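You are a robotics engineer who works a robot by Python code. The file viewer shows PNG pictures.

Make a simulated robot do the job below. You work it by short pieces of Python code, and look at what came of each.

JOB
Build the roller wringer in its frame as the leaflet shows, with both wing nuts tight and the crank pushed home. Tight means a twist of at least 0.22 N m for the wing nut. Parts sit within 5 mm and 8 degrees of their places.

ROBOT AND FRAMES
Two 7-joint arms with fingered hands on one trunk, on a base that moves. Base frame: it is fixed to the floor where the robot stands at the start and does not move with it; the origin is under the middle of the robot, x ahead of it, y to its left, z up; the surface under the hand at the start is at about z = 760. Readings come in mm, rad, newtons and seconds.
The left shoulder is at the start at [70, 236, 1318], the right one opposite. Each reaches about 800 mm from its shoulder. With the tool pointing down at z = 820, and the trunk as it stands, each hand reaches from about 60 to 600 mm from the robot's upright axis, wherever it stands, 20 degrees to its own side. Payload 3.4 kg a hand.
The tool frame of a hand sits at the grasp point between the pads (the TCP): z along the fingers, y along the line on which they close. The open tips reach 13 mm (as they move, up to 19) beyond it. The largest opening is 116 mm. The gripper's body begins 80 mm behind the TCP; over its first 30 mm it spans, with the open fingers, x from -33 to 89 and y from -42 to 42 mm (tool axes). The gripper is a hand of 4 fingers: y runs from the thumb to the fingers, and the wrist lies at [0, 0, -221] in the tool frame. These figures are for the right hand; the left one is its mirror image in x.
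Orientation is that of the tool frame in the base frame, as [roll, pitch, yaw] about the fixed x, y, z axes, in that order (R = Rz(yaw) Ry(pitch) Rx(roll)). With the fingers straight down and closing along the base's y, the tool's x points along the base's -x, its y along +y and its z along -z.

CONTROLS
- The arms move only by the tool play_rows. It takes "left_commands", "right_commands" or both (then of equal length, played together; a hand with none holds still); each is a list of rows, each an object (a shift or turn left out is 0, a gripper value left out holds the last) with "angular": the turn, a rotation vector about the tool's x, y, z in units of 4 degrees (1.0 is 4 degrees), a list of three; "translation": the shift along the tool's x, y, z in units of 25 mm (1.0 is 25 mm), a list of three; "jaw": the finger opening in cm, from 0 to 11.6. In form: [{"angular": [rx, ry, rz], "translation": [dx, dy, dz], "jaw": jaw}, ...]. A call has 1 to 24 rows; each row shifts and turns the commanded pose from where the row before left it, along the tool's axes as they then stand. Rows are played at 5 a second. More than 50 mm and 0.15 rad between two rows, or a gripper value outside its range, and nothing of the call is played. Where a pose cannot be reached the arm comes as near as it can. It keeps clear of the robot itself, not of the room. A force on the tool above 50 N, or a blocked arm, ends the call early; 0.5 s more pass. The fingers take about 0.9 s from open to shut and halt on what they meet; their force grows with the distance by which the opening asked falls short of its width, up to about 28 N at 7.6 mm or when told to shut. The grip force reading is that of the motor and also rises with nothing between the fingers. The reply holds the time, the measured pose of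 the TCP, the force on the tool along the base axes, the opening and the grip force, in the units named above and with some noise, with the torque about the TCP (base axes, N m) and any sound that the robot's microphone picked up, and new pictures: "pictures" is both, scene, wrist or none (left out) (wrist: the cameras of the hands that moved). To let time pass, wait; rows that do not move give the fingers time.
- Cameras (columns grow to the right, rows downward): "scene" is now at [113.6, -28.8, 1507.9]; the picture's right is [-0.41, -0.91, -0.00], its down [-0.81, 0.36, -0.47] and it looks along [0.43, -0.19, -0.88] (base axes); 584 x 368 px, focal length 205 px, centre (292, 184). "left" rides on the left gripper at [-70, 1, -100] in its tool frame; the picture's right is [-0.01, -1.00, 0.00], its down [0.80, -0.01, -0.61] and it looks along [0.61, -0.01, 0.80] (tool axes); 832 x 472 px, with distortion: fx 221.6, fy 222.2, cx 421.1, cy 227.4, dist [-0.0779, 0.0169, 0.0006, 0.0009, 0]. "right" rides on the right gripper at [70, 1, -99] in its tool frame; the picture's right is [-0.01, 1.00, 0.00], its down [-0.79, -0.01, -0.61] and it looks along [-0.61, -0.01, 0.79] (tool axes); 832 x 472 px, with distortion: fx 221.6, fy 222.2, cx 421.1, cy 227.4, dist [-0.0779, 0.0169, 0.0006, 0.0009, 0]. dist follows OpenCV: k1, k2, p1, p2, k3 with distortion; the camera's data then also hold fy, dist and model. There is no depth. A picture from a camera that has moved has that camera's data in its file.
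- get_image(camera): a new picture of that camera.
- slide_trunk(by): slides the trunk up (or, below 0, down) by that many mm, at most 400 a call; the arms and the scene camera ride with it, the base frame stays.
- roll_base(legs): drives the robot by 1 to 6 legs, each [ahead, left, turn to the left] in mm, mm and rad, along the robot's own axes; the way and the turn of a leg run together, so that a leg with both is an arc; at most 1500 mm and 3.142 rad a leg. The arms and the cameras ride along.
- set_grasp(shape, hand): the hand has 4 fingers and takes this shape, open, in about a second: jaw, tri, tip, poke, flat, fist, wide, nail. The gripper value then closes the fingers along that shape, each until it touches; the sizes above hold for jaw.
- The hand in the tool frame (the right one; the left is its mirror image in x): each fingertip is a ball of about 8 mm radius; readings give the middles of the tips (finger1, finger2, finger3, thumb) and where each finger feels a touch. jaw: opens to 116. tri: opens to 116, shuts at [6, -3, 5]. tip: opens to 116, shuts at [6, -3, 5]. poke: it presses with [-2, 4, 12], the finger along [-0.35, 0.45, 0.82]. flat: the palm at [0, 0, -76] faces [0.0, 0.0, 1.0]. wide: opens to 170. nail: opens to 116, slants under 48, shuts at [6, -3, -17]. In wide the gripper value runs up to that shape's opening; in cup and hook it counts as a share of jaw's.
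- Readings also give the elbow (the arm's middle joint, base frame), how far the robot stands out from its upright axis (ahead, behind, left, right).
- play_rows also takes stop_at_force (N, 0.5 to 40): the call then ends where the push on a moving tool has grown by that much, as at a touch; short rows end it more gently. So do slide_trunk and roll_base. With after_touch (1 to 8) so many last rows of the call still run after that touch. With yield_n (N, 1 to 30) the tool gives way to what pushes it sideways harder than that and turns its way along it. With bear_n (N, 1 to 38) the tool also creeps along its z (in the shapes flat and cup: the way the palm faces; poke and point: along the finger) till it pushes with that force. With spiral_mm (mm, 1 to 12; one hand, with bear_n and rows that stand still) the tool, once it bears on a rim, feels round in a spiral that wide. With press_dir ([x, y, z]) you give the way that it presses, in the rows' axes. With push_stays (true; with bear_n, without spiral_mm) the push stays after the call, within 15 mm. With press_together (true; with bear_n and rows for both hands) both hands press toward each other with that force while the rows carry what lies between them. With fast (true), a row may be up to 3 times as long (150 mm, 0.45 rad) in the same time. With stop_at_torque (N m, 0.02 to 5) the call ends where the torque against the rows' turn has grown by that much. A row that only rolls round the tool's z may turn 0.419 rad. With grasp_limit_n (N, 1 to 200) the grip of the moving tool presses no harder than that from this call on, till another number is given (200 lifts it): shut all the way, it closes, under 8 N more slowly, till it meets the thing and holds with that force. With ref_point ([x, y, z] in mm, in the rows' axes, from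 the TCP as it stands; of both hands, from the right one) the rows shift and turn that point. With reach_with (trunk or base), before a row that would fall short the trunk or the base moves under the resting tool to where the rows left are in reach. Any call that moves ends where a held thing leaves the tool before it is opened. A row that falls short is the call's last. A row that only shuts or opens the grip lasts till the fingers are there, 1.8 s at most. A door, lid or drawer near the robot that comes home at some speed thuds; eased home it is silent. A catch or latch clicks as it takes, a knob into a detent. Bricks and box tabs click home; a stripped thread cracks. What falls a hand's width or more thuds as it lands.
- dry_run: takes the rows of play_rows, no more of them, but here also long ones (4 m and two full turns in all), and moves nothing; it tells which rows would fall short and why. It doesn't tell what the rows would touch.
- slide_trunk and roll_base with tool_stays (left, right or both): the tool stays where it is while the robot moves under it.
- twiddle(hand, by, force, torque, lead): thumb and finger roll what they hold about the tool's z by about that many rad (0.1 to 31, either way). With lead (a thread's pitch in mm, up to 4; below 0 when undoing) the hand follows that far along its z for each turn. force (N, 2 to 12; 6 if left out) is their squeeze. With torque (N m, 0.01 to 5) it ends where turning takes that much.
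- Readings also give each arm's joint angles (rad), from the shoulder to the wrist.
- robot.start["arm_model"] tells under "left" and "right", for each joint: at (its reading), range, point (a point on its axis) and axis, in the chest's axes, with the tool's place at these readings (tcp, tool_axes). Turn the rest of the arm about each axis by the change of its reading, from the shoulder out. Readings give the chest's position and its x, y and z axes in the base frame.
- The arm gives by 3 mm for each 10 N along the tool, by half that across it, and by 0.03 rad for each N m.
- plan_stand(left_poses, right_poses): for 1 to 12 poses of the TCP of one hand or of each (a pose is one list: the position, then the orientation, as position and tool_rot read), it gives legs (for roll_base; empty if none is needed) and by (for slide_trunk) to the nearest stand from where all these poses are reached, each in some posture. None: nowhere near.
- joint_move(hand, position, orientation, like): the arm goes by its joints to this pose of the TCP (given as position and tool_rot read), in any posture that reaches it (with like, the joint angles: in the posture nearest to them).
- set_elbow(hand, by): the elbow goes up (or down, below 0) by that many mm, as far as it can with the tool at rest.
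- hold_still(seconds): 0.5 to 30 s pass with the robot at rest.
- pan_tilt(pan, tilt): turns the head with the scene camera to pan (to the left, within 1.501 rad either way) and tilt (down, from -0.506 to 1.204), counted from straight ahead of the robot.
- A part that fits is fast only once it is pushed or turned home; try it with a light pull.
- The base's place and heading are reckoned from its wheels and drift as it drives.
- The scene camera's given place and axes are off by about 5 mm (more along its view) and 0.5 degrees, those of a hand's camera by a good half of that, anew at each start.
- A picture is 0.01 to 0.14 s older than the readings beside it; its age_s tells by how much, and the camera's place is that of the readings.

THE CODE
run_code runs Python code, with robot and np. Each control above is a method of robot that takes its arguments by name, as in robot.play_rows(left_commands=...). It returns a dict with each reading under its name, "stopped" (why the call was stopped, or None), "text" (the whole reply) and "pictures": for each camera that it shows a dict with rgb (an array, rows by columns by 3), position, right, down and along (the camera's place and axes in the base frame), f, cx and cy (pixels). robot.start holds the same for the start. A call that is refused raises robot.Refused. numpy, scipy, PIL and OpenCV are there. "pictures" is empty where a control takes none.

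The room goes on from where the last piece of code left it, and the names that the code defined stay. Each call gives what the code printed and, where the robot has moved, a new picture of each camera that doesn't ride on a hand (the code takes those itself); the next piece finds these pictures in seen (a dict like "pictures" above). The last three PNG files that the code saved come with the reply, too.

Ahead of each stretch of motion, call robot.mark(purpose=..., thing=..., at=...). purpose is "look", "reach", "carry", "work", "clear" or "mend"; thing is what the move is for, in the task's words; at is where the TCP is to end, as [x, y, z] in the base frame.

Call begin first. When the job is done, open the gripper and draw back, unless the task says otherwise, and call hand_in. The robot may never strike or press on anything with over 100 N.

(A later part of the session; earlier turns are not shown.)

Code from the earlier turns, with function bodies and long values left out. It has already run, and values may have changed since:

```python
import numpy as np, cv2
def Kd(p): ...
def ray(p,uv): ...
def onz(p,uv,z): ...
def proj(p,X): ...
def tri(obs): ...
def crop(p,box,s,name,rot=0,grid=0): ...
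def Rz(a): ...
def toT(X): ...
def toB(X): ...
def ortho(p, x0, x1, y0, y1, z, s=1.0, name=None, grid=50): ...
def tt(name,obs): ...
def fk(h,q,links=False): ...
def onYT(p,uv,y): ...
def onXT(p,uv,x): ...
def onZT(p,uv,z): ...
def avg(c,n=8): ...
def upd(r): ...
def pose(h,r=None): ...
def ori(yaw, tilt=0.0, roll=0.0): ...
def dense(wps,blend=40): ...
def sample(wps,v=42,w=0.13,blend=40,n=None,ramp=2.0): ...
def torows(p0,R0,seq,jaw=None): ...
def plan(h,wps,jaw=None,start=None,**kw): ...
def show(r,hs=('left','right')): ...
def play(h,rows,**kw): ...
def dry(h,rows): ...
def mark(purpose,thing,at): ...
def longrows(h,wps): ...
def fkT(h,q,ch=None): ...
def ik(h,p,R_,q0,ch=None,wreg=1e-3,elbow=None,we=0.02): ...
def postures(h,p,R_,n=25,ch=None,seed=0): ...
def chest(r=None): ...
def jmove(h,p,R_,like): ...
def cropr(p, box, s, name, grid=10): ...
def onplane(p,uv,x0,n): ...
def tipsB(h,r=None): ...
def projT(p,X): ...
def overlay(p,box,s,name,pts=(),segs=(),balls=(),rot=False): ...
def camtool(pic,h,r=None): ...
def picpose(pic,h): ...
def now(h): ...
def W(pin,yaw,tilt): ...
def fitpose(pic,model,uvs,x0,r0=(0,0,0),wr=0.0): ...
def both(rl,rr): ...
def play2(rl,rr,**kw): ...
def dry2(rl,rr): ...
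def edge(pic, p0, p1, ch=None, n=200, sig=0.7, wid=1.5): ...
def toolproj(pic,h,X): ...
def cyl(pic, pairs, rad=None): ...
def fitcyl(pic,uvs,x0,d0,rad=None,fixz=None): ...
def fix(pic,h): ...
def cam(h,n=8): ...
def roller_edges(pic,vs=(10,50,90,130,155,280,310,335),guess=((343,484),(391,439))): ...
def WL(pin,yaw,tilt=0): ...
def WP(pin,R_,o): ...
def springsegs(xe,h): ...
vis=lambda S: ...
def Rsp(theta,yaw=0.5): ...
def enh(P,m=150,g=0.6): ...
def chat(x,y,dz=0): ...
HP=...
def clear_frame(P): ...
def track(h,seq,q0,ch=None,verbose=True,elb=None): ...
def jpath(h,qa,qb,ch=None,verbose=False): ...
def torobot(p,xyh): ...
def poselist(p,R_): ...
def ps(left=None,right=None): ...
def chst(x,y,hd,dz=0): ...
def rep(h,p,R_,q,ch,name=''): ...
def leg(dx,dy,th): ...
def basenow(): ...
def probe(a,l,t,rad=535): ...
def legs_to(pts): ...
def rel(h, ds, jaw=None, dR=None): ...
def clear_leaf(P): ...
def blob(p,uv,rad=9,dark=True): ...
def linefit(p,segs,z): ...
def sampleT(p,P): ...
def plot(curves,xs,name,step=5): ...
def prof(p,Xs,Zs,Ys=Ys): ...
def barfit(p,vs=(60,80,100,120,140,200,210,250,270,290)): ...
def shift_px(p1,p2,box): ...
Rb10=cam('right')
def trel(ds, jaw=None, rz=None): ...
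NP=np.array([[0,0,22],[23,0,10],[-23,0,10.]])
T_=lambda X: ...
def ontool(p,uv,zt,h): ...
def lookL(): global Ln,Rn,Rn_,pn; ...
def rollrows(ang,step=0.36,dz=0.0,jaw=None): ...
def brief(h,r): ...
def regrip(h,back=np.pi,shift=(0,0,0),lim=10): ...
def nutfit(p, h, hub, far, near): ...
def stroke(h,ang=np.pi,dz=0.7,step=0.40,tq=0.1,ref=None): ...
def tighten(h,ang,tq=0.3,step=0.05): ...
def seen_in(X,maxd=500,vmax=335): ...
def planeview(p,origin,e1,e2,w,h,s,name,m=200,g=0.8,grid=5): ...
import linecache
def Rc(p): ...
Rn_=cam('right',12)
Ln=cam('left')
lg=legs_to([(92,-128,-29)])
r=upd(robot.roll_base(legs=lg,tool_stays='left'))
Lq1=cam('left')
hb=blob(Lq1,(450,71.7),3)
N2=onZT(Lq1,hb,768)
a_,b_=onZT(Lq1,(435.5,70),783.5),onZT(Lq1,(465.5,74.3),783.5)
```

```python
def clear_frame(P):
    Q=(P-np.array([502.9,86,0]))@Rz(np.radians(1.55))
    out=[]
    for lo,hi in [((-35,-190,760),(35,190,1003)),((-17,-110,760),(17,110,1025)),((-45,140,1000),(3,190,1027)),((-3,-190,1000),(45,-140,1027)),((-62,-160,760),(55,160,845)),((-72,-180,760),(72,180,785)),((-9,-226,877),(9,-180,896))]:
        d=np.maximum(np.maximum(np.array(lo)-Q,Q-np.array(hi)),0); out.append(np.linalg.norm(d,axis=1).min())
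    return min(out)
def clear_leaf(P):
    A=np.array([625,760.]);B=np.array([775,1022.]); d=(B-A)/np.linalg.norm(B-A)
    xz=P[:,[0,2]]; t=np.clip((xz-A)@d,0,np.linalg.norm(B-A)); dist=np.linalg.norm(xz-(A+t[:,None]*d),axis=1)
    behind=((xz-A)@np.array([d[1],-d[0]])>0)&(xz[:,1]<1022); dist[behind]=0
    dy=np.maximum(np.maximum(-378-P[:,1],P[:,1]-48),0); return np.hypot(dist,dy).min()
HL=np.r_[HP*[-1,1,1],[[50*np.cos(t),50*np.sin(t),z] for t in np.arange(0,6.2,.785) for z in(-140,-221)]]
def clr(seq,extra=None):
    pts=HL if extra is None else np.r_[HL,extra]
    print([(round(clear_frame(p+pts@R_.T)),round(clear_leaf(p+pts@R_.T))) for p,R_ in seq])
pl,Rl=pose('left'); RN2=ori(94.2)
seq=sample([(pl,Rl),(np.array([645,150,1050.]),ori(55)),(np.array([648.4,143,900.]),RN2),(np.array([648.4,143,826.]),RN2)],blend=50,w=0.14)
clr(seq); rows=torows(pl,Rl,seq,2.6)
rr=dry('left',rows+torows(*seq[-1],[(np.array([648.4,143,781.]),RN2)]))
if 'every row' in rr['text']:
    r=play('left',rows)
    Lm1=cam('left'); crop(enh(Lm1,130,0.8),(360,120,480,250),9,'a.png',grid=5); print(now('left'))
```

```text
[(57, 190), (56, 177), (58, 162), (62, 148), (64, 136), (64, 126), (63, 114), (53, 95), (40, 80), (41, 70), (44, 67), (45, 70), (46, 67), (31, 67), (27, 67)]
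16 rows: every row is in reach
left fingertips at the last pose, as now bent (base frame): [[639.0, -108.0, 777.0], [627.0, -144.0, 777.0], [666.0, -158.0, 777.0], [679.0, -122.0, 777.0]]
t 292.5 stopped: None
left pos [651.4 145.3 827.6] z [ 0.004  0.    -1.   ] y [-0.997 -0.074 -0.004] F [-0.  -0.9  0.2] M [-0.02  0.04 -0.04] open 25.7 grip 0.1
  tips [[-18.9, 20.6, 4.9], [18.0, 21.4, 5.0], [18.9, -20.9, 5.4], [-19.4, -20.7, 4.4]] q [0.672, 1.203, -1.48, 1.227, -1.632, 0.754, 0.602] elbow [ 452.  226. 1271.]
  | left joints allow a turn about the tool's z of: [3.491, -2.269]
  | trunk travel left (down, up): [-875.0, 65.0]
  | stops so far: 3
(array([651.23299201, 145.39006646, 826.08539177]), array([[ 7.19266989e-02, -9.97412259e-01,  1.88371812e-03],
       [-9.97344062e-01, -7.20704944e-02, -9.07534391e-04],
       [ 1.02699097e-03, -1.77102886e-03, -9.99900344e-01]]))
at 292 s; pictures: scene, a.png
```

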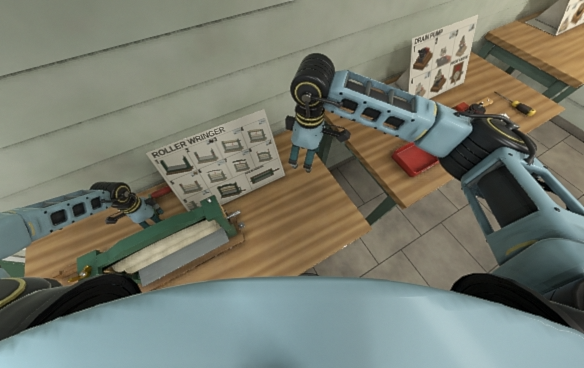

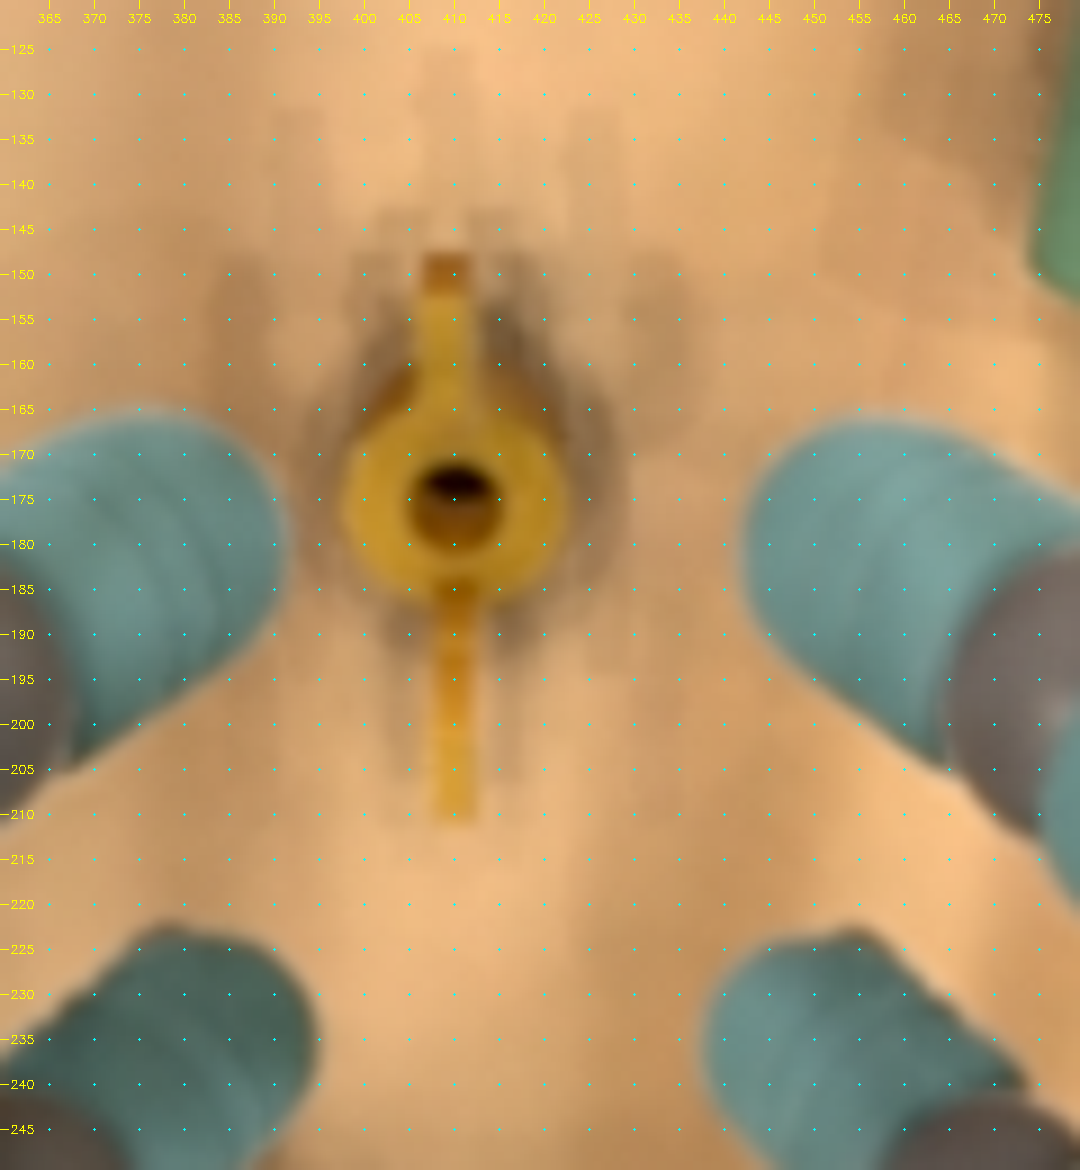

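```python
pn,Rn=picpose(Lm1['raw'],'left')
h_=T_(onZT(Lm1,(410.2,176),770)); w1=T_(onZT(Lm1,(410.2,211.3),783.5)); w2=T_(onZT(Lm1,(409,152.3),783.5)); print(h_,w1,w2)
dx,dy=(h_[0]+(w1[0]+w2[0])/2)/2+0.5,h_[1]-0.6; rz=np.degrees(np.arctan2(w1[1]-w2[1],w1[0]-w2[0])); print(dx,dy,rz)
r=play('left',trel([(dx*.6,dy*.6,9),(dx,dy,24),(dx,dy,37),(dx,dy,44)],jaw=[2.4,2.0,1.8,1.6],rz=[rz/2,rz,rz,rz]))
Lm2=cam('left'); pn,Rn=picpose(Lm2['raw'],'left'); print(pn)
crop(enh(Lm2,130,0.8),(360,140,480,270),9,'b.png',grid=5)
```

```text
[ 0.44  5.49 56.07] [23.21  5.41 42.6 ] [-22.07   5.34  42.55]
1.0050000000000001 4.890000000000001 0.08857556030992839
t 293.6 stopped: None
left pos [645.9 140.8 784.1] z [ 0.002  0.    -1.   ] y [-0.997 -0.074 -0.002] F [-0.   0.3  0.5] M [0.03 0.   0.03] open 15.9 grip 0.1
  tips [[-18.5, 15.3, 4.1], [19.3, 15.2, 4.3], [19.2, -15.2, 5.9], [-19.5, -16.4, 3.5]] q [0.614, 1.061, -1.477, 1.037, -1.588, 0.691, 0.527] elbow [ 454.  199. 1242.]
  | left joints allow a turn about the tool's z of: [3.491, -2.443]
  | trunk travel left (down, up): [-875.0, 65.0]
  | stops so far: 3
[645.49315549 141.35352386 783.05259995]
at 294 s; pictures: scene, b.png
```

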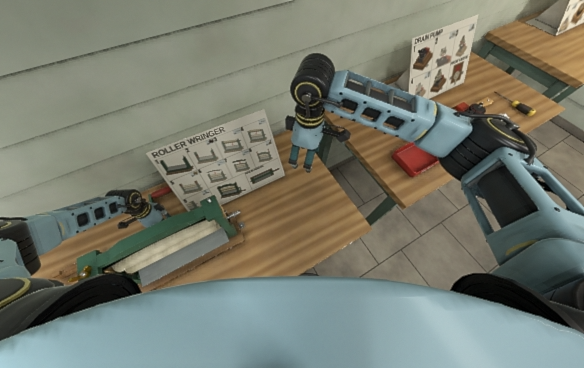

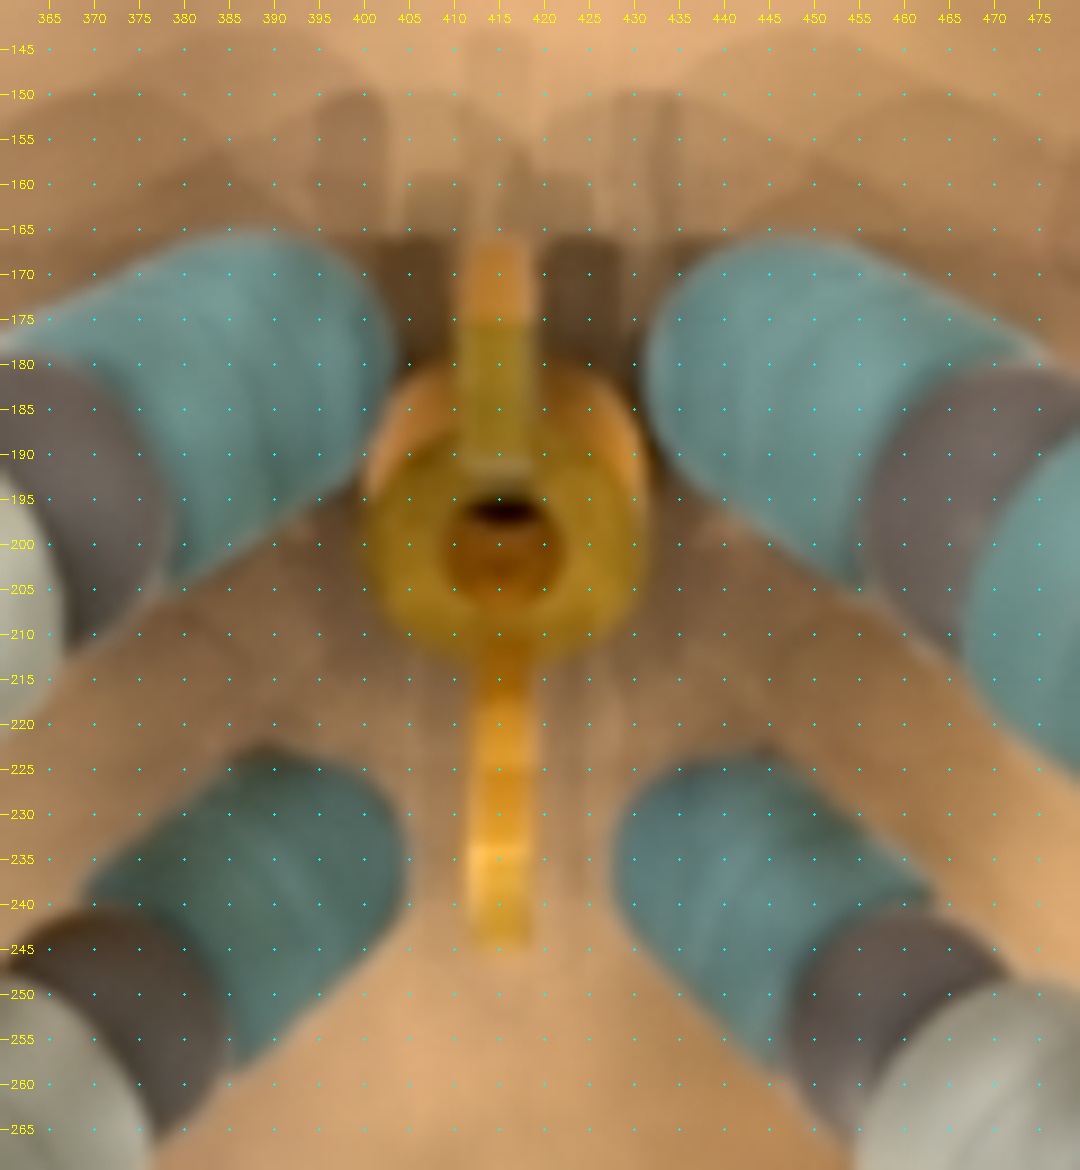

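```python
h_=T_(onZT(Lm2,(415.4,200.7),770)); w1=T_(onZT(Lm2,(415,245),783.5)); w2=T_(onZT(Lm2,(414.7,175.3),783.5)); print(h_,w1,w2)
dx=(h_[0]+(w1[0]+w2[0])/2)/2
r=play('left',trel([(dx*.7,0.4,1.8),(dx,0.5,2.7),(dx,0.5,2.7)],jaw=[1.4,1.2,1.0])+[{'jaw':0.0}],grasp_limit_n=20)
Lm3=cam('left'); pn,Rn=picpose(Lm3['raw'],'left'); print(pn)
crop(enh(Lm3,130,0.8),(360,140,480,270),9,'b.png',grid=5)
```

```text
[-3.49  0.74 13.04] [18.95  0.86 -0.41] [-25.4   0.7  -0.5]
t 295.6 stopped: None
left pos [647.7 144.7 781.1] z [ 0.004  0.    -1.   ] y [-0.997 -0.074 -0.004] F [0.1 0.3 0.5] M [-0.01 -0.02 -0.03] open 0.3 grip 19.9
  tips [[-18.7, 8.1, 3.8], [18.9, 8.1, 4.3], [18.9, -6.2, 3.8], [-19.2, -6.8, 3.6]] q [0.606, 1.052, -1.473, 1.012, -1.574, 0.684, 0.504] elbow [ 455.  200. 1237.]
  | left_mean force: [0.26, -0.08, 0.12]
  | left_touch: [[-19.2, 2.5, 3.1], [19.2, 3.1, 3.6], [19.1, -1.3, 3.7], [-18.7, -1.1, 3.8]]
  | right_mean force: [0.09, 0.19, -0.2]
  | left joints allow a turn about the tool's z of: [3.491, -2.443]
  | trunk travel left (down, up): [-875.0, 65.0]
  | stops so far: 3
[646.62227246 145.27868551 781.36183163]
at 296 s; pictures: scene, b.png
```

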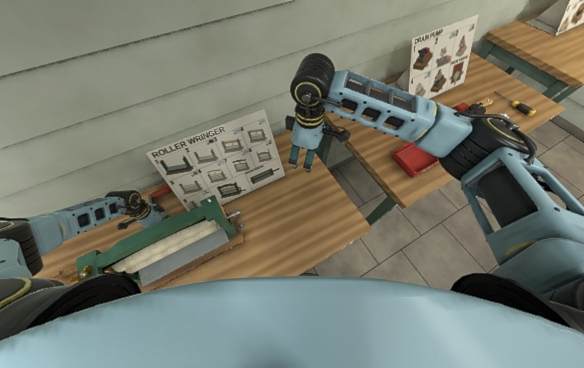

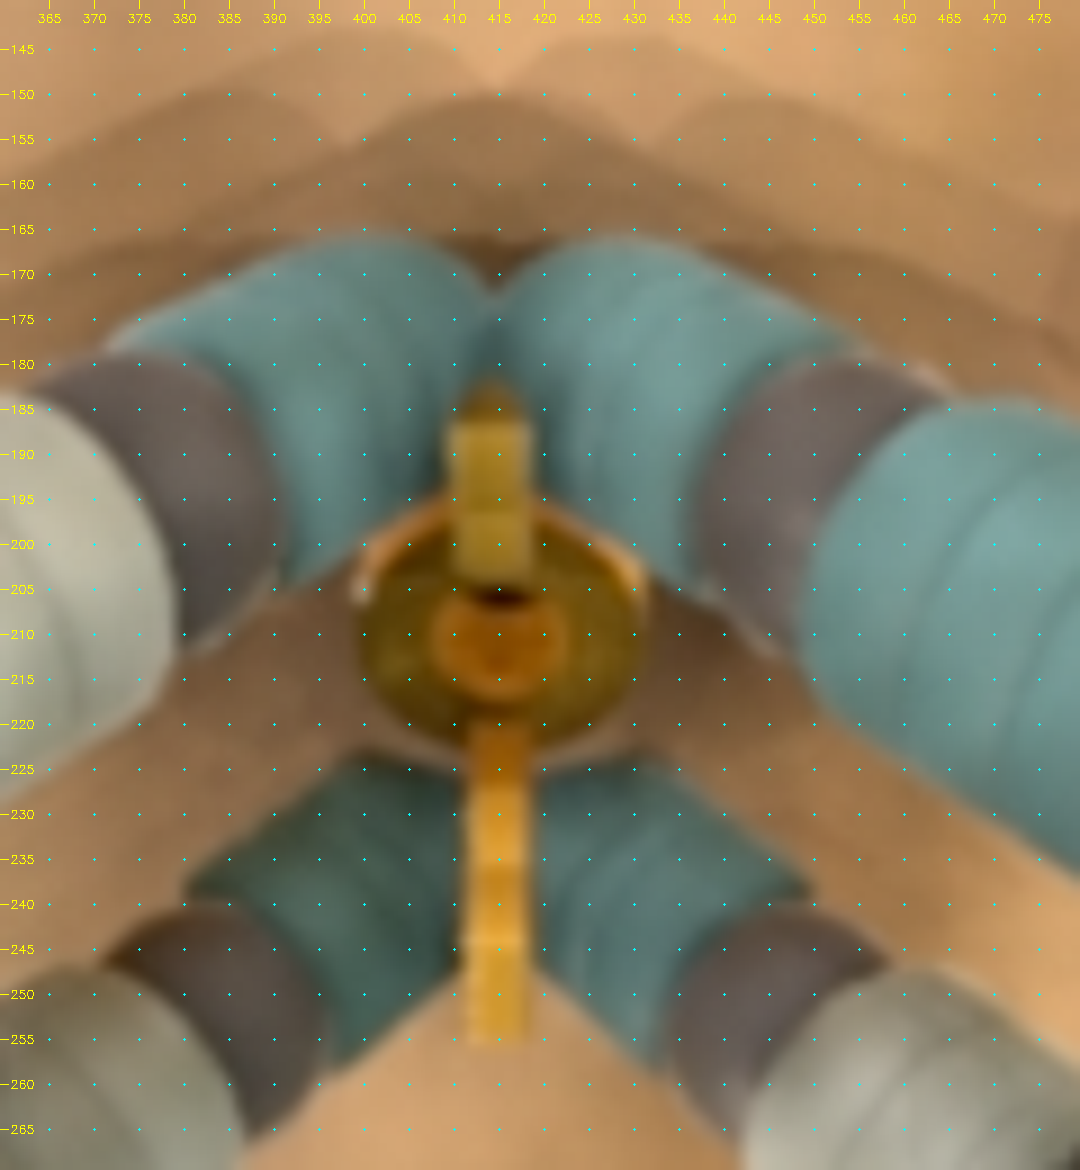

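```python
e2=ontool(Lm3,(415.2,210.8),11.4,'left'); print('nut in tool',e2)
STR=np.array([527.6,-77.6,1017.7]); RS=ori(150)
tgt=STR-RS@np.array([e2[0],e2[1],0]); tgt[2]=1050
pl,Rl=pose('left')
wps=[(pl+np.array([0,0,60.]),Rl),(np.array([640,120,1040.]),ori(110)),(np.array([575,-30,1085.]),ori(138)),(np.array([tgt[0],tgt[1],1080.]),RS),(tgt,RS)]
seq=sample([(pl,Rl)]+wps,blend=[30,60,40,20],w=0.14)
clr(seq,NP); rows=torows(pl,Rl,seq)
rr=dry('left',rows+torows(*seq[-1],[(tgt-np.array([0,0,26.]),RS)]))
print(track('left',seq,np.array(r['left_joint angles']),verbose=False)[-1].round(2))
if 'every row' in rr['text']:
    mark('carry','wing nut',[tgt[0],tgt[1],1031])
    r=play('left',rows)
    Lm4=cam('left'); pn,Rn=picpose(Lm4['raw'],'left'); print(pn)
    crop(enh(Lm4,150,0.8),(320,100,510,280),7,'a.png',grid=10)
    Sm4=avg('scene',12); crop(enh(Sm4,180,0.8),(180,170,250,240),14,'b.png')
```

```text
nut in tool [ 2.43998528  0.85791553 11.4       ]
[(25, 66), (25, 69), (43, 67), (40, 66), (38, 71), (35, 80), (49, 91), (58, 100), (54, 112), (46, 130), (44, 150), (38, 172), (31, 195), (11, 193), (1, 188)]
16 rows: every row is in reach
left fingertips at the last pose, as now bent (base frame): [[430.0, -270.0, 1019.0], [453.0, -301.0, 1019.0], [464.0, -292.0, 1019.0], [442.0, -262.0, 1019.0]]
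[ 0.95  1.24 -1.25  2.25 -1.9   1.48  2.54]
t 299.2 stopped: None
left pos [ 522.7  -76.6 1048.7] z [-0.    -0.003 -1.   ] y [-0.501 -0.866  0.003] F [-1.   0.2  0. ] M [-0.03  0.03  0.  ] open 0.7 grip 19.6
  tips [[-18.7, 8.1, 3.8], [18.9, 8.1, 4.3], [18.9, -6.2, 3.8], [-19.2, -6.8, 3.6]] q [0.949, 1.258, -1.264, 2.271, -1.897, 1.47, 2.538] elbow [ 467.  223. 1312.]
  | left_touch: [[-18.6, 3.3, 3.9], [18.7, 3.2, 3.7], [18.7, -0.4, 3.8], [-19.6, -1.6, 3.9]]
  | left joints allow a turn about the tool's z of: [5.585, -0.524]
  | trunk travel left (down, up): [-875.0, 65.0]
  | stops so far: 3
[ 521.53319923  -73.47728992 1047.96786716]
at 299 s; pictures: scene, a.png, b.png
```

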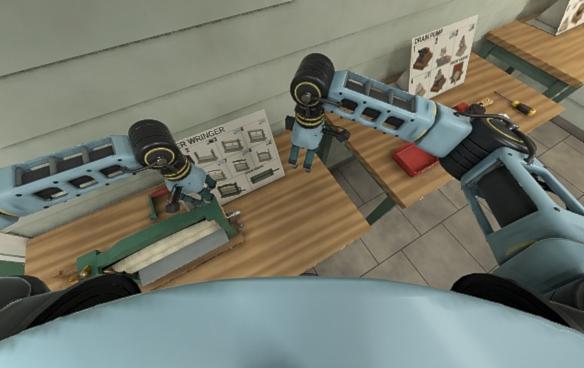

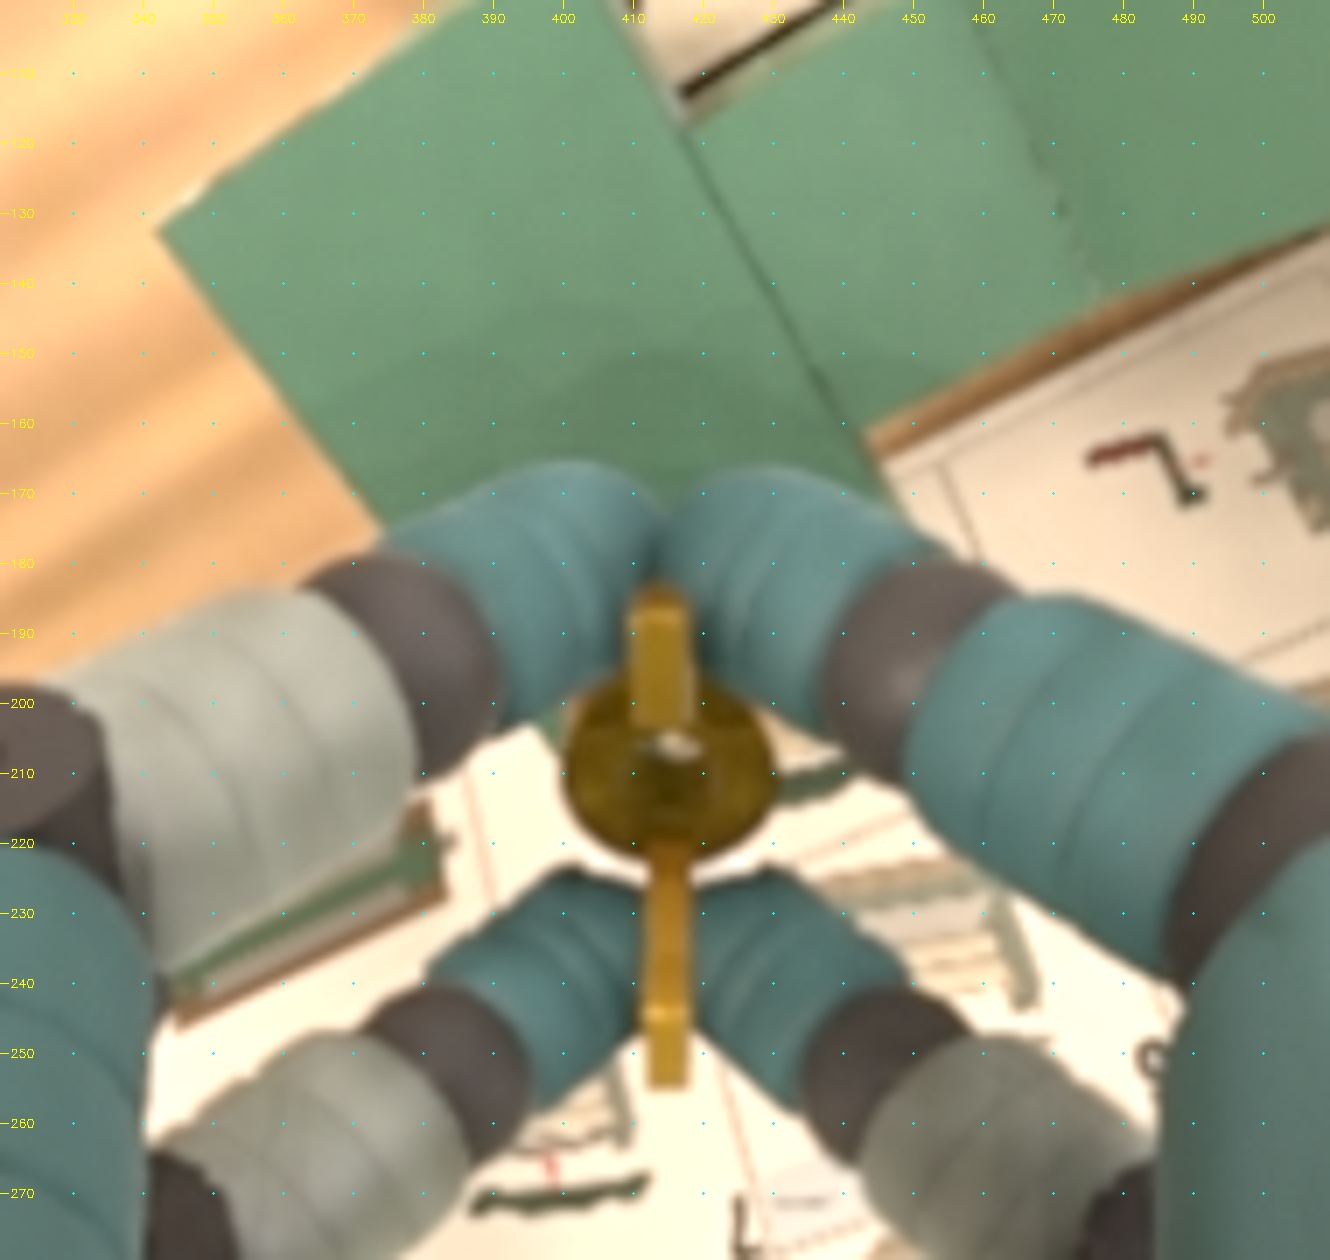

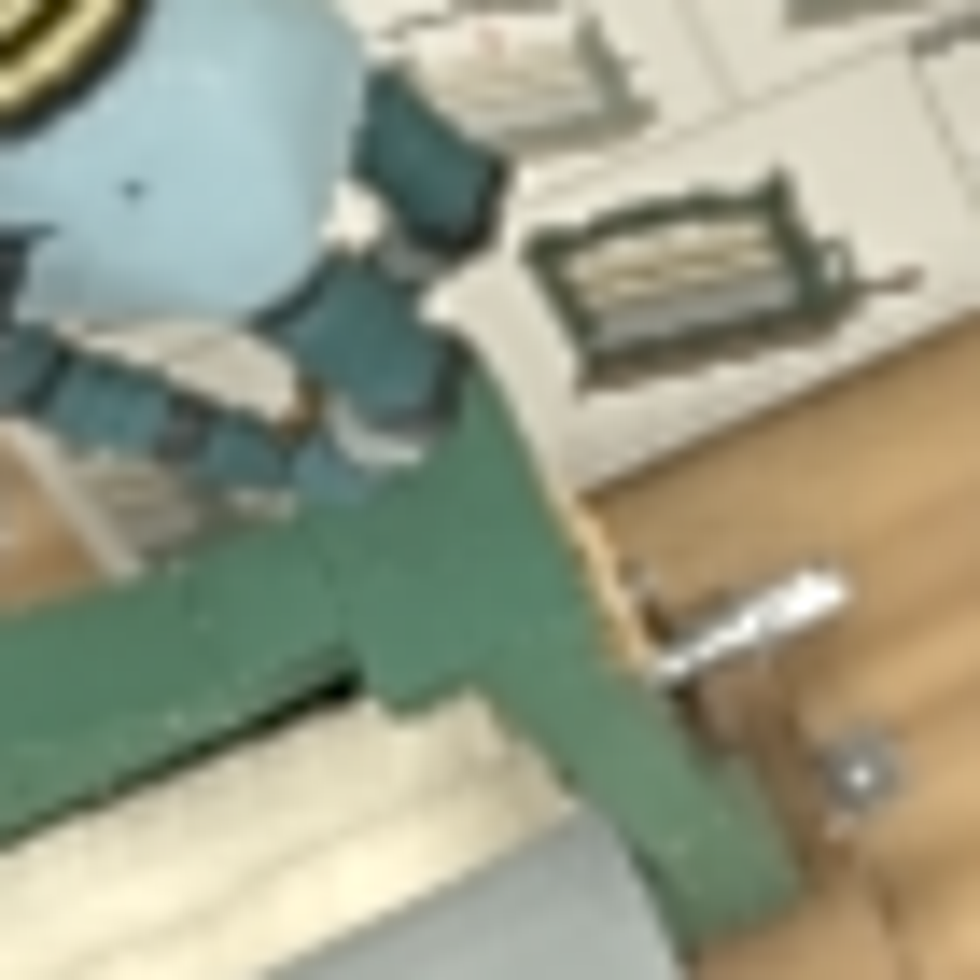

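```python
def lineX(p,segs,z):
    P=np.array([onZT(p,edge(p,a,b),z)[:2] for a,b in segs]); c=P.mean(0); u,s,vt=np.linalg.svd(P-c); return c,vt[0],np.abs((P-c)@vt[1]).max()
def across(p0,p1,n=5,w=4):
    p0,p1=np.array(p0,float),np.array(p1,float); d=(p1-p0)/np.linalg.norm(p1-p0); nn=np.array([-d[1],d[0]])
    return [(q-w*nn,q+w*nn) for q in np.linspace(p0,p1,n)]
def isect(l1,l2):
    t=np.linalg.solve(np.array([l1[1],-l2[1]]).T,l2[0]-l1[0]); return l1[0]+t[0]*l1[1]
zp=1002
fr=lineX(Rb10,across((468.5,8),(463.5,70)),zp); bk=lineX(Rb10,across((372,10),(377.5,70)),zp)
en=lineX(Rb10,across((378,2.5),(415,1.7),w=2.2)+across((432,1.3),(462,1),w=1.2)[:0],zp); inn=lineX(Rb10,across((380,76),(386,76),2)+across((443,75),(460,75),3),zp)
c_fi,c_bi=isect(fr,inn),isect(bk,inn); print(c_fi,c_bi,np.linalg.norm(c_fi-c_bi),fr[2],bk[2],inn[2],'end',isect(fr,en))
ux=(c_bi-c_fi)/np.linalg.norm(c_bi-c_fi); uy=np.array([-ux[1],ux[0]])
stp=onZT(Rb10,(390,33.3),1017.7)[:2]; o_=np.array([(stp-c_fi)@ux,(stp-c_fi)@uy]); print('stud from front-inner corner',o_,'end edge',(isect(fr,en)-c_fi)@uy)
crop(enh(Rb10,150,0.8),(365,0,475,85),11,'a.png',grid=5)
crop(enh(Lm4,150,0.8),(330,80,460,215),9,'b.png',grid=5)
```

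```text
[470.85140208 -61.00338569] [539.56181983 -61.15213067] 68.7105787493806 0.08179283183564358 0.05909387018079531 0.06319646444016895 end [ 471.03766171 -106.19732934]
stud from front-inner corner [ 54.69233716 -25.60454553] end edge -45.193434539523004
at 299 s; pictures: a.png, b.png
```

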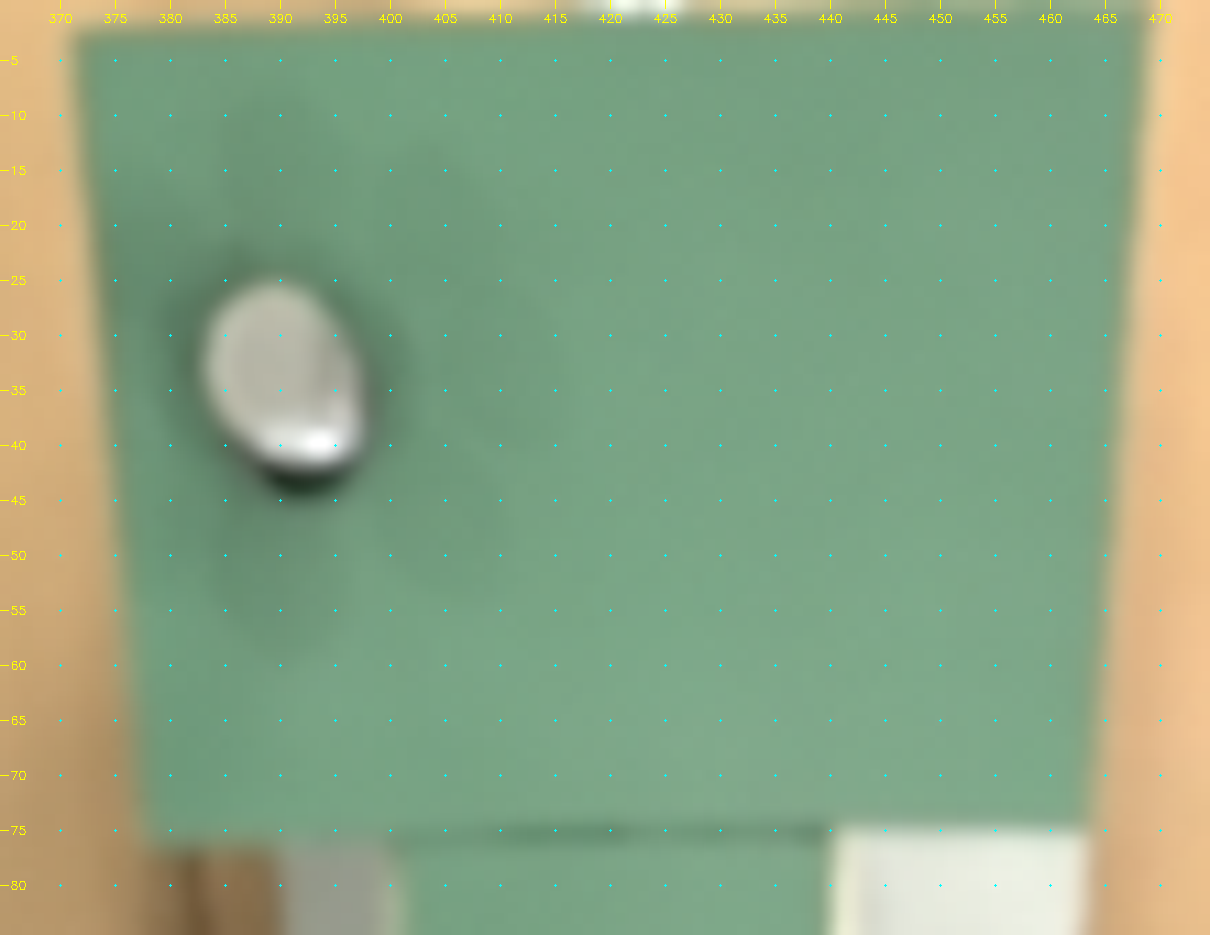

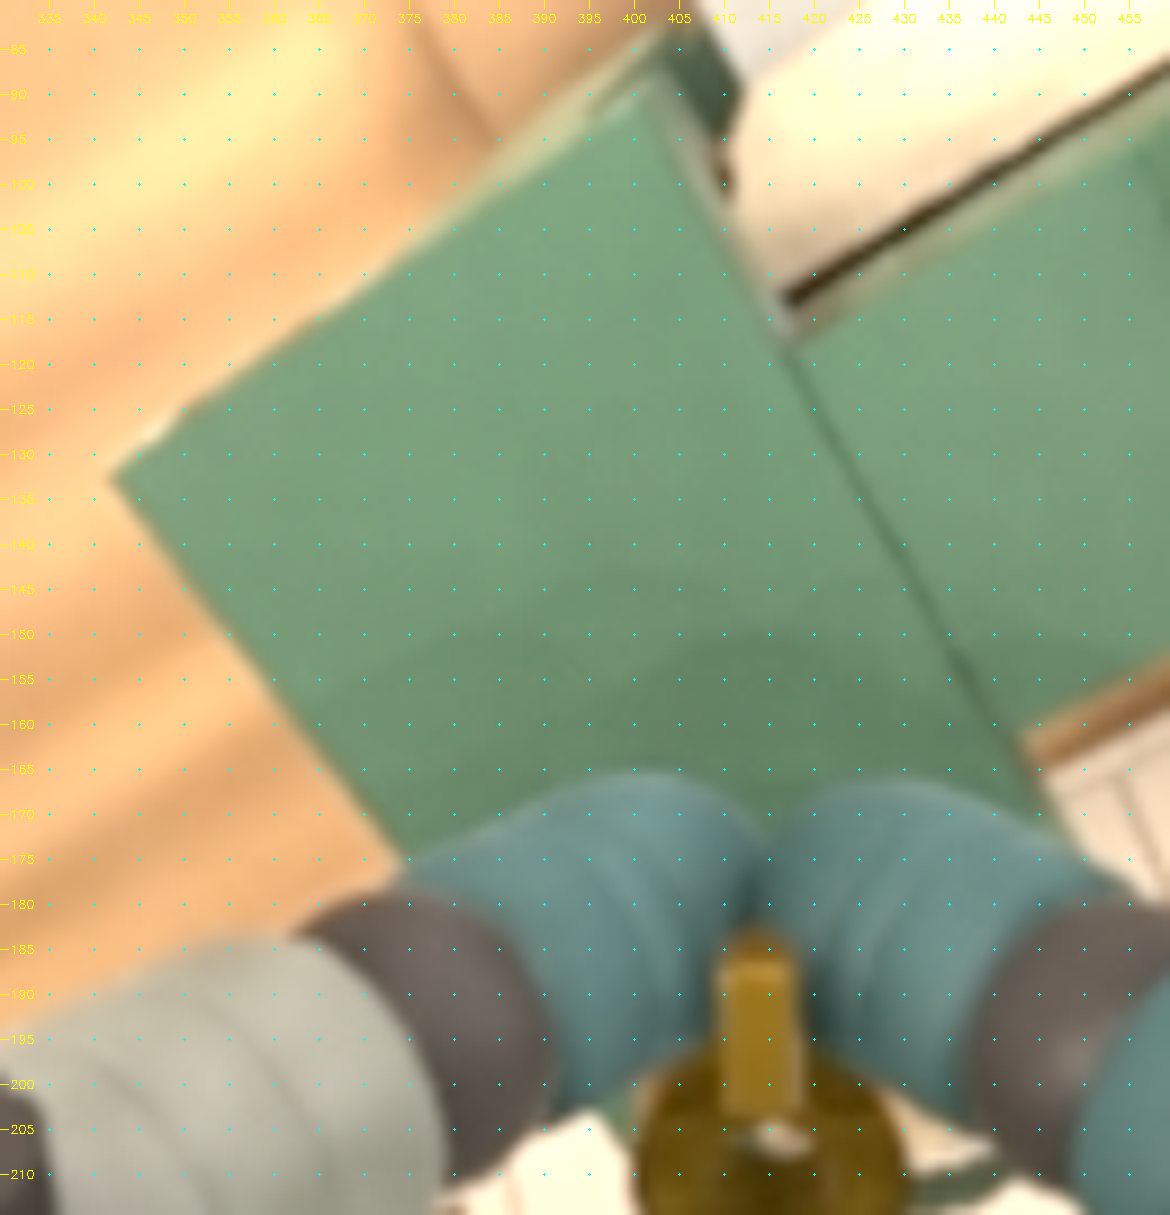

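```python
for zs in (1016.5,1018.5):
    stp=onZT(Rb10,(389.1,32),zs)[:2]
    zp=1004; fr=lineX(Rb10,across((468.5,8),(463.5,70)),zp); bk=lineX(Rb10,across((372,10),(377.5,70)),zp); inn=lineX(Rb10,across((380,76),(386,76),2)+across((443,75),(460,75),3),zp)
    c_fi=isect(fr,inn); o_=np.array([(stp-c_fi)@ux,(stp-c_fi)@uy]); print(zs,o_.round(2))
def studR(p,endseg,frontseg,innerseg,zs=(1001,1002.5,1004)):
    pn,Rn=picpose(p['raw'],'left'); out=[]
    for zp in zs:
        en=lineX(p,across(*endseg,6,3),zp); fr=lineX(p,across(*frontseg,5,2.5),zp)
        ci=np.array([onZT(p,x,zp)[:2] for x in innerseg])
        ux_=en[1]*np.sign(en[1][0]); uy_=np.array([-ux_[1],ux_[0]]); c_fe=isect(en,fr)
        L_=((ci-c_fe)@uy_); s=c_fe+ux_*54.7+uy_*(L_.mean()-25.9)
        t=Rn.T@(np.r_[s,1017.5]-pn); out.append(t)
        print(zp,'len',L_.round(1),'yaw',np.degrees(np.arctan2(ux_[1],ux_[0])).round(1),'stud',s.round(1),'tool',t.round(2))
    return out
studR(Lm4,((346,138.5),(371,171.5)),((348,127.5),(372,109)),[(400.5,89.5),(417.3,119),(442.5,161),(448.5,172)])
print('nut',ontool(Lm4,(415.2,210.8),11.4,'left').round(2))
```

```text
1016.5 [ 55.06 -26.4 ]
1018.5 [ 54.83 -26.18]
1001 len [45.9 45.9 46.7 46.7] yaw 1.1 stud [522.  -77.7] tool [ 2.5   3.28 30.48]
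1002.5 len [45.4 45.4 46.2 46.2] yaw 1.1 stud [521.9 -77.5] tool [ 2.38  3.16 30.48]
1004 len [44.9 44.9 45.8 45.7] yaw 1.1 stud [521.9 -77.3] tool [ 2.26  3.04 30.48]
nut [ 2.44  0.86 11.4 ]
at 299 s; pictures: none, as the robot has not moved
```

```python
r=play('left',trel([(0.1,1.7,1.5),(0.1,2.3,4),(0.1,2.3,5.5)]))
Lm5=cam('left'); pn,Rn=picpose(Lm5['raw'],'left'); print(pn)
crop(enh(Lm5,150,0.8),(330,80,460,215),9,'b.png',grid=5)
```

```text
t 300.1 stopped: None
left pos [ 522.5  -78.4 1044.8] z [-0.    -0.003 -1.   ] y [-0.502 -0.865  0.003] F [-0.2 -0.4  0.1] M [ 0.02 -0.02 -0.03] open 0.7 grip 19.9
  tips [[-18.7, 8.1, 3.8], [18.9, 8.1, 4.3], [18.9, -6.2, 3.8], [-19.2, -6.8, 3.6]] q [0.941, 1.246, -1.271, 2.262, -1.913, 1.463, 2.541] elbow [ 469.  220. 1311.]
  | left_touch: [[-18.8, 2.2, 4.0], [18.6, 2.7, 4.5], [18.9, -1.0, 3.9], [-18.6, -1.3, 4.5]]
  | left joints allow a turn about the tool's z of: [5.585, -0.524]
  | trunk travel left (down, up): [-875.0, 65.0]
  | stops so far: 3
[ 521.91255204  -76.50174737 1043.22471778]
at 300 s; pictures: scene, b.png
```

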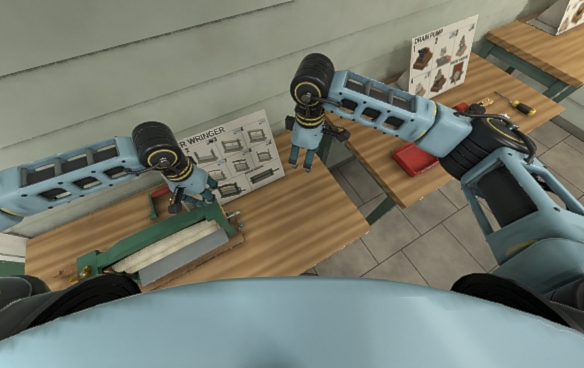

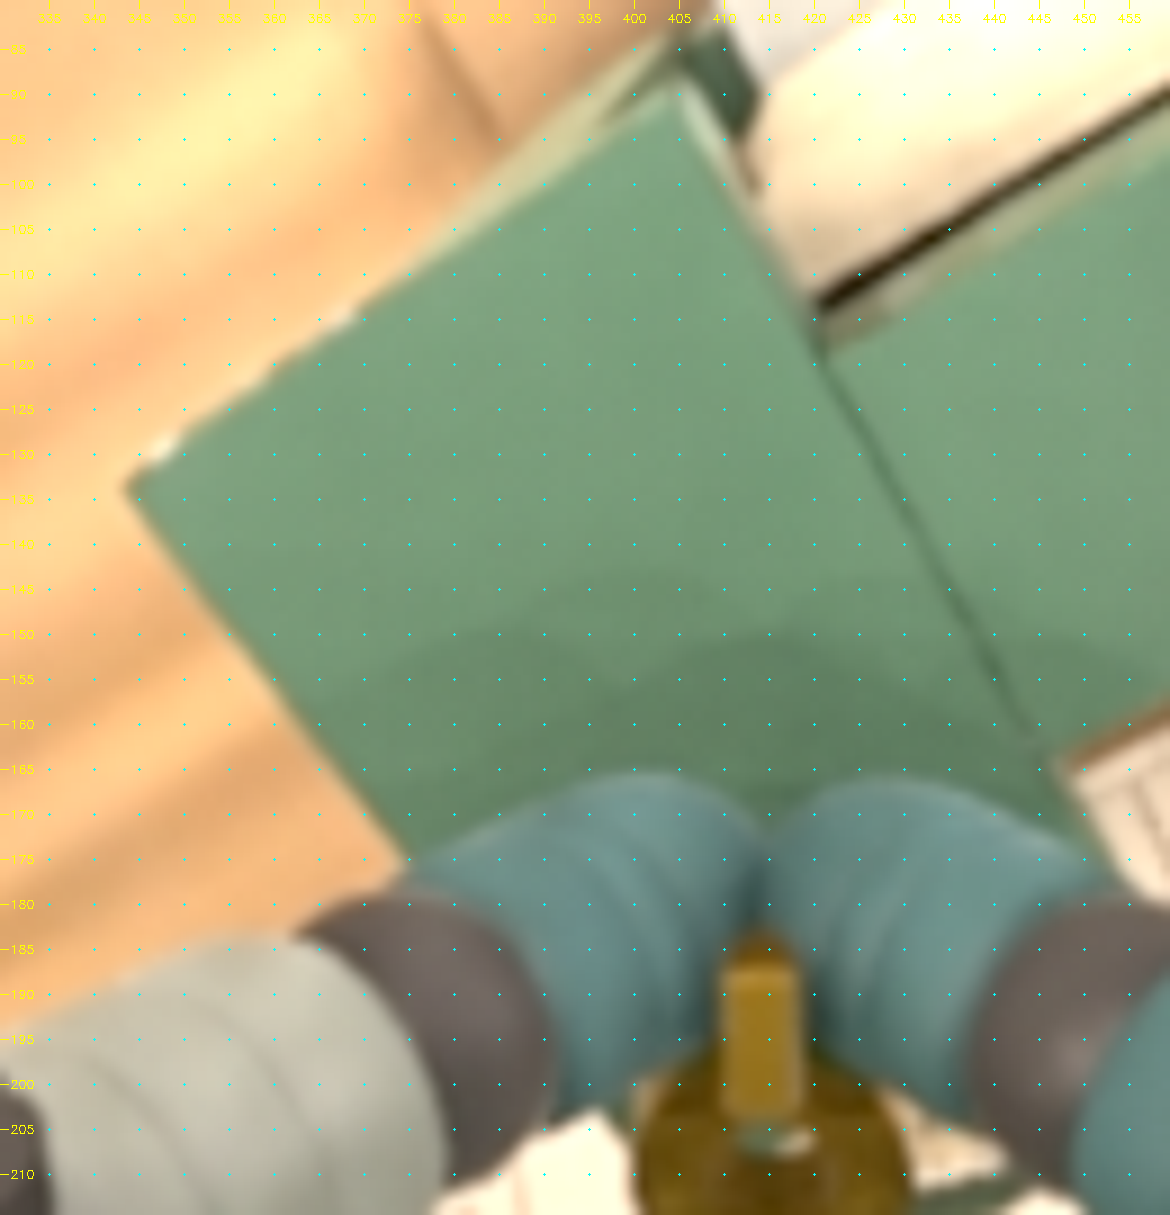

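```python
o=studR(Lm5,((347,138.7),(371,171)),((350,128.3),(372,111.5)),[(403.7,90.5),(420.5,119.5),(446,163),(451.5,173.5)],zs=(1003,))[0]
e2=ontool(Lm5,(415.4,210.8),11.4,'left'); d=o-e2; print(d)
if np.hypot(d[0],d[1])<2:
    r=play('left',trel([(d[0],d[1],z) for z in (1,2.5,4,5.5,7,8.5,10,11.5,13,14.5)]),stop_at_force=3.5)
    Lm6=cam('left'); pn,Rn=picpose(Lm6['raw'],'left'); print(pn)
    crop(enh(Lm6,150,0.8),(340,110,480,270),8,'b.png',grid=5)
```

```text
1003 len [44.8 44.9 45.5 45.4] yaw 1.2 stud [523.2 -78.5] tool [ 2.13  1.02 25.73]
[-0.31397906  0.28501057 14.33043742]
t 302.8 stopped: stopped in row 10 (left hand): the force on the tool changed by as much as was asked; the commanded pose now lies on the row's line, as far along as the tool got
left pos [ 522.   -78.2 1031.1] z [ 0.001 -0.004 -1.   ] y [-0.502 -0.865  0.003] F [ 2.6 -1.4 -0.4] M [ 0.01 -0.05  0.  ] open 0.3 grip 20.4
  tips [[-19.1, 6.9, 3.7], [18.9, 8.1, 4.3], [18.9, -6.2, 3.8], [-18.5, -6.3, 4.2]] q [0.916, 1.236, -1.286, 2.248, -1.948, 1.436, 2.543] elbow [ 472.  219. 1305.]
  | left_touch: [[-18.7, 3.1, 4.2], [19.0, 2.9, 4.0], [19.8, -0.6, 4.3], [-18.3, -1.2, 3.8]]
  | left joints allow a turn about the tool's z of: [5.585, -0.524]
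  | trunk travel left (down, up): [-875.0, 65.0]
  | stops so far: 3
  | stopped in row 10 (left hand): the force on the tool changed by as much as was asked; the commanded pose now lies on the row's line, as far along as the tool got
[ 521.56501046  -76.31655162 1031.17709391]
at 303 s; pictures: scene, b.png
```

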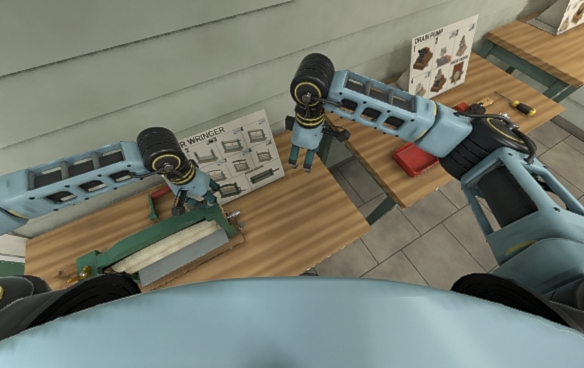

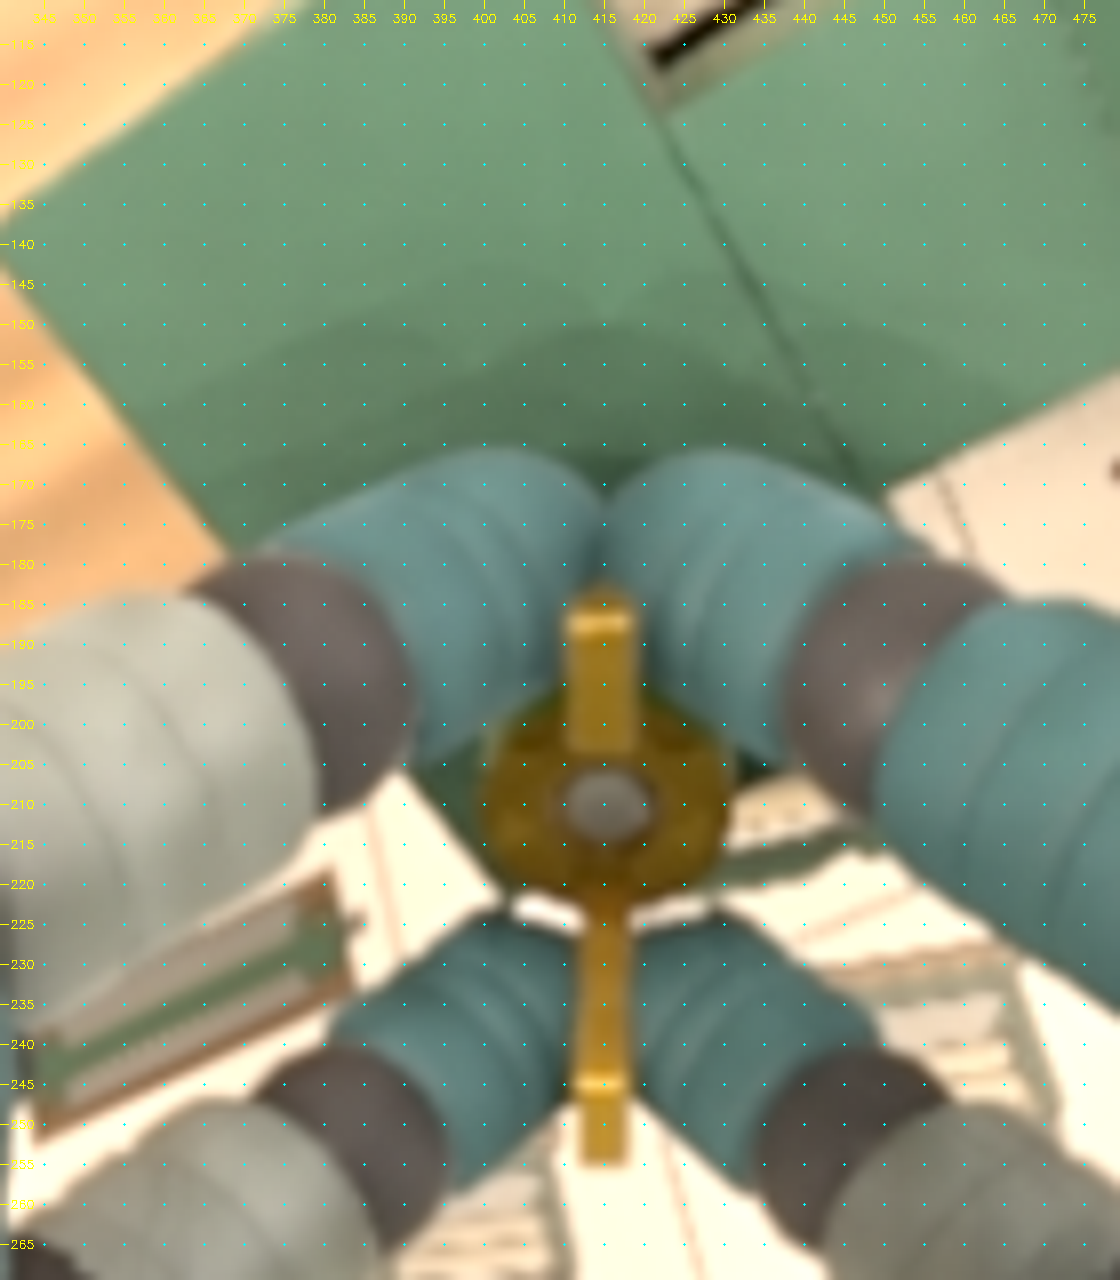

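```python
mark('work','wing nut',[523,-78,1026])
r=play('left',rollrows(5.2,0.33),ref_point=[2.5,0.8,0],bear_n=3,stop_at_torque=0.15)
def lookN(name='a.png'):
    global Ln,pn,Rn
    Ln=cam('left'); pn,Rn=picpose(Ln['raw'],'left'); print(pn.round(1))
    crop(enh(Ln,150,0.8),(360,140,480,270),8,name,grid=5)
lookN()
```

```text
t 306.7 stopped: None
left pos [ 522.8  -82.  1030.7] z [-0.001 -0.    -1.   ] y [ 0.531 -0.848 -0.001] F [ 3.8 -3.   1.1] M [ 0.01 -0.06  0.01] open 0.4 grip 20.3
  tips [[-19.1, 6.9, 3.7], [18.4, 7.6, 3.9], [18.9, -6.2, 3.8], [-19.6, -5.7, 4.1]] q [1.051, 1.232, -1.431, 2.243, -1.929, 1.401, -2.632] elbow [ 475.  214. 1312.]
  | left_touch: [[-18.9, 2.9, 4.5], [19.5, 2.7, 3.4], [18.7, -0.9, 4.3], [-18.6, -1.4, 3.8]]
  | left joints allow a turn about the tool's z of: [0.349, -5.585]
  | trunk travel left (down, up): [-875.0, 65.0]
  | stops so far: 3
[ 520.8  -81.1 1029.5]
at 307 s; pictures: scene, a.png
```

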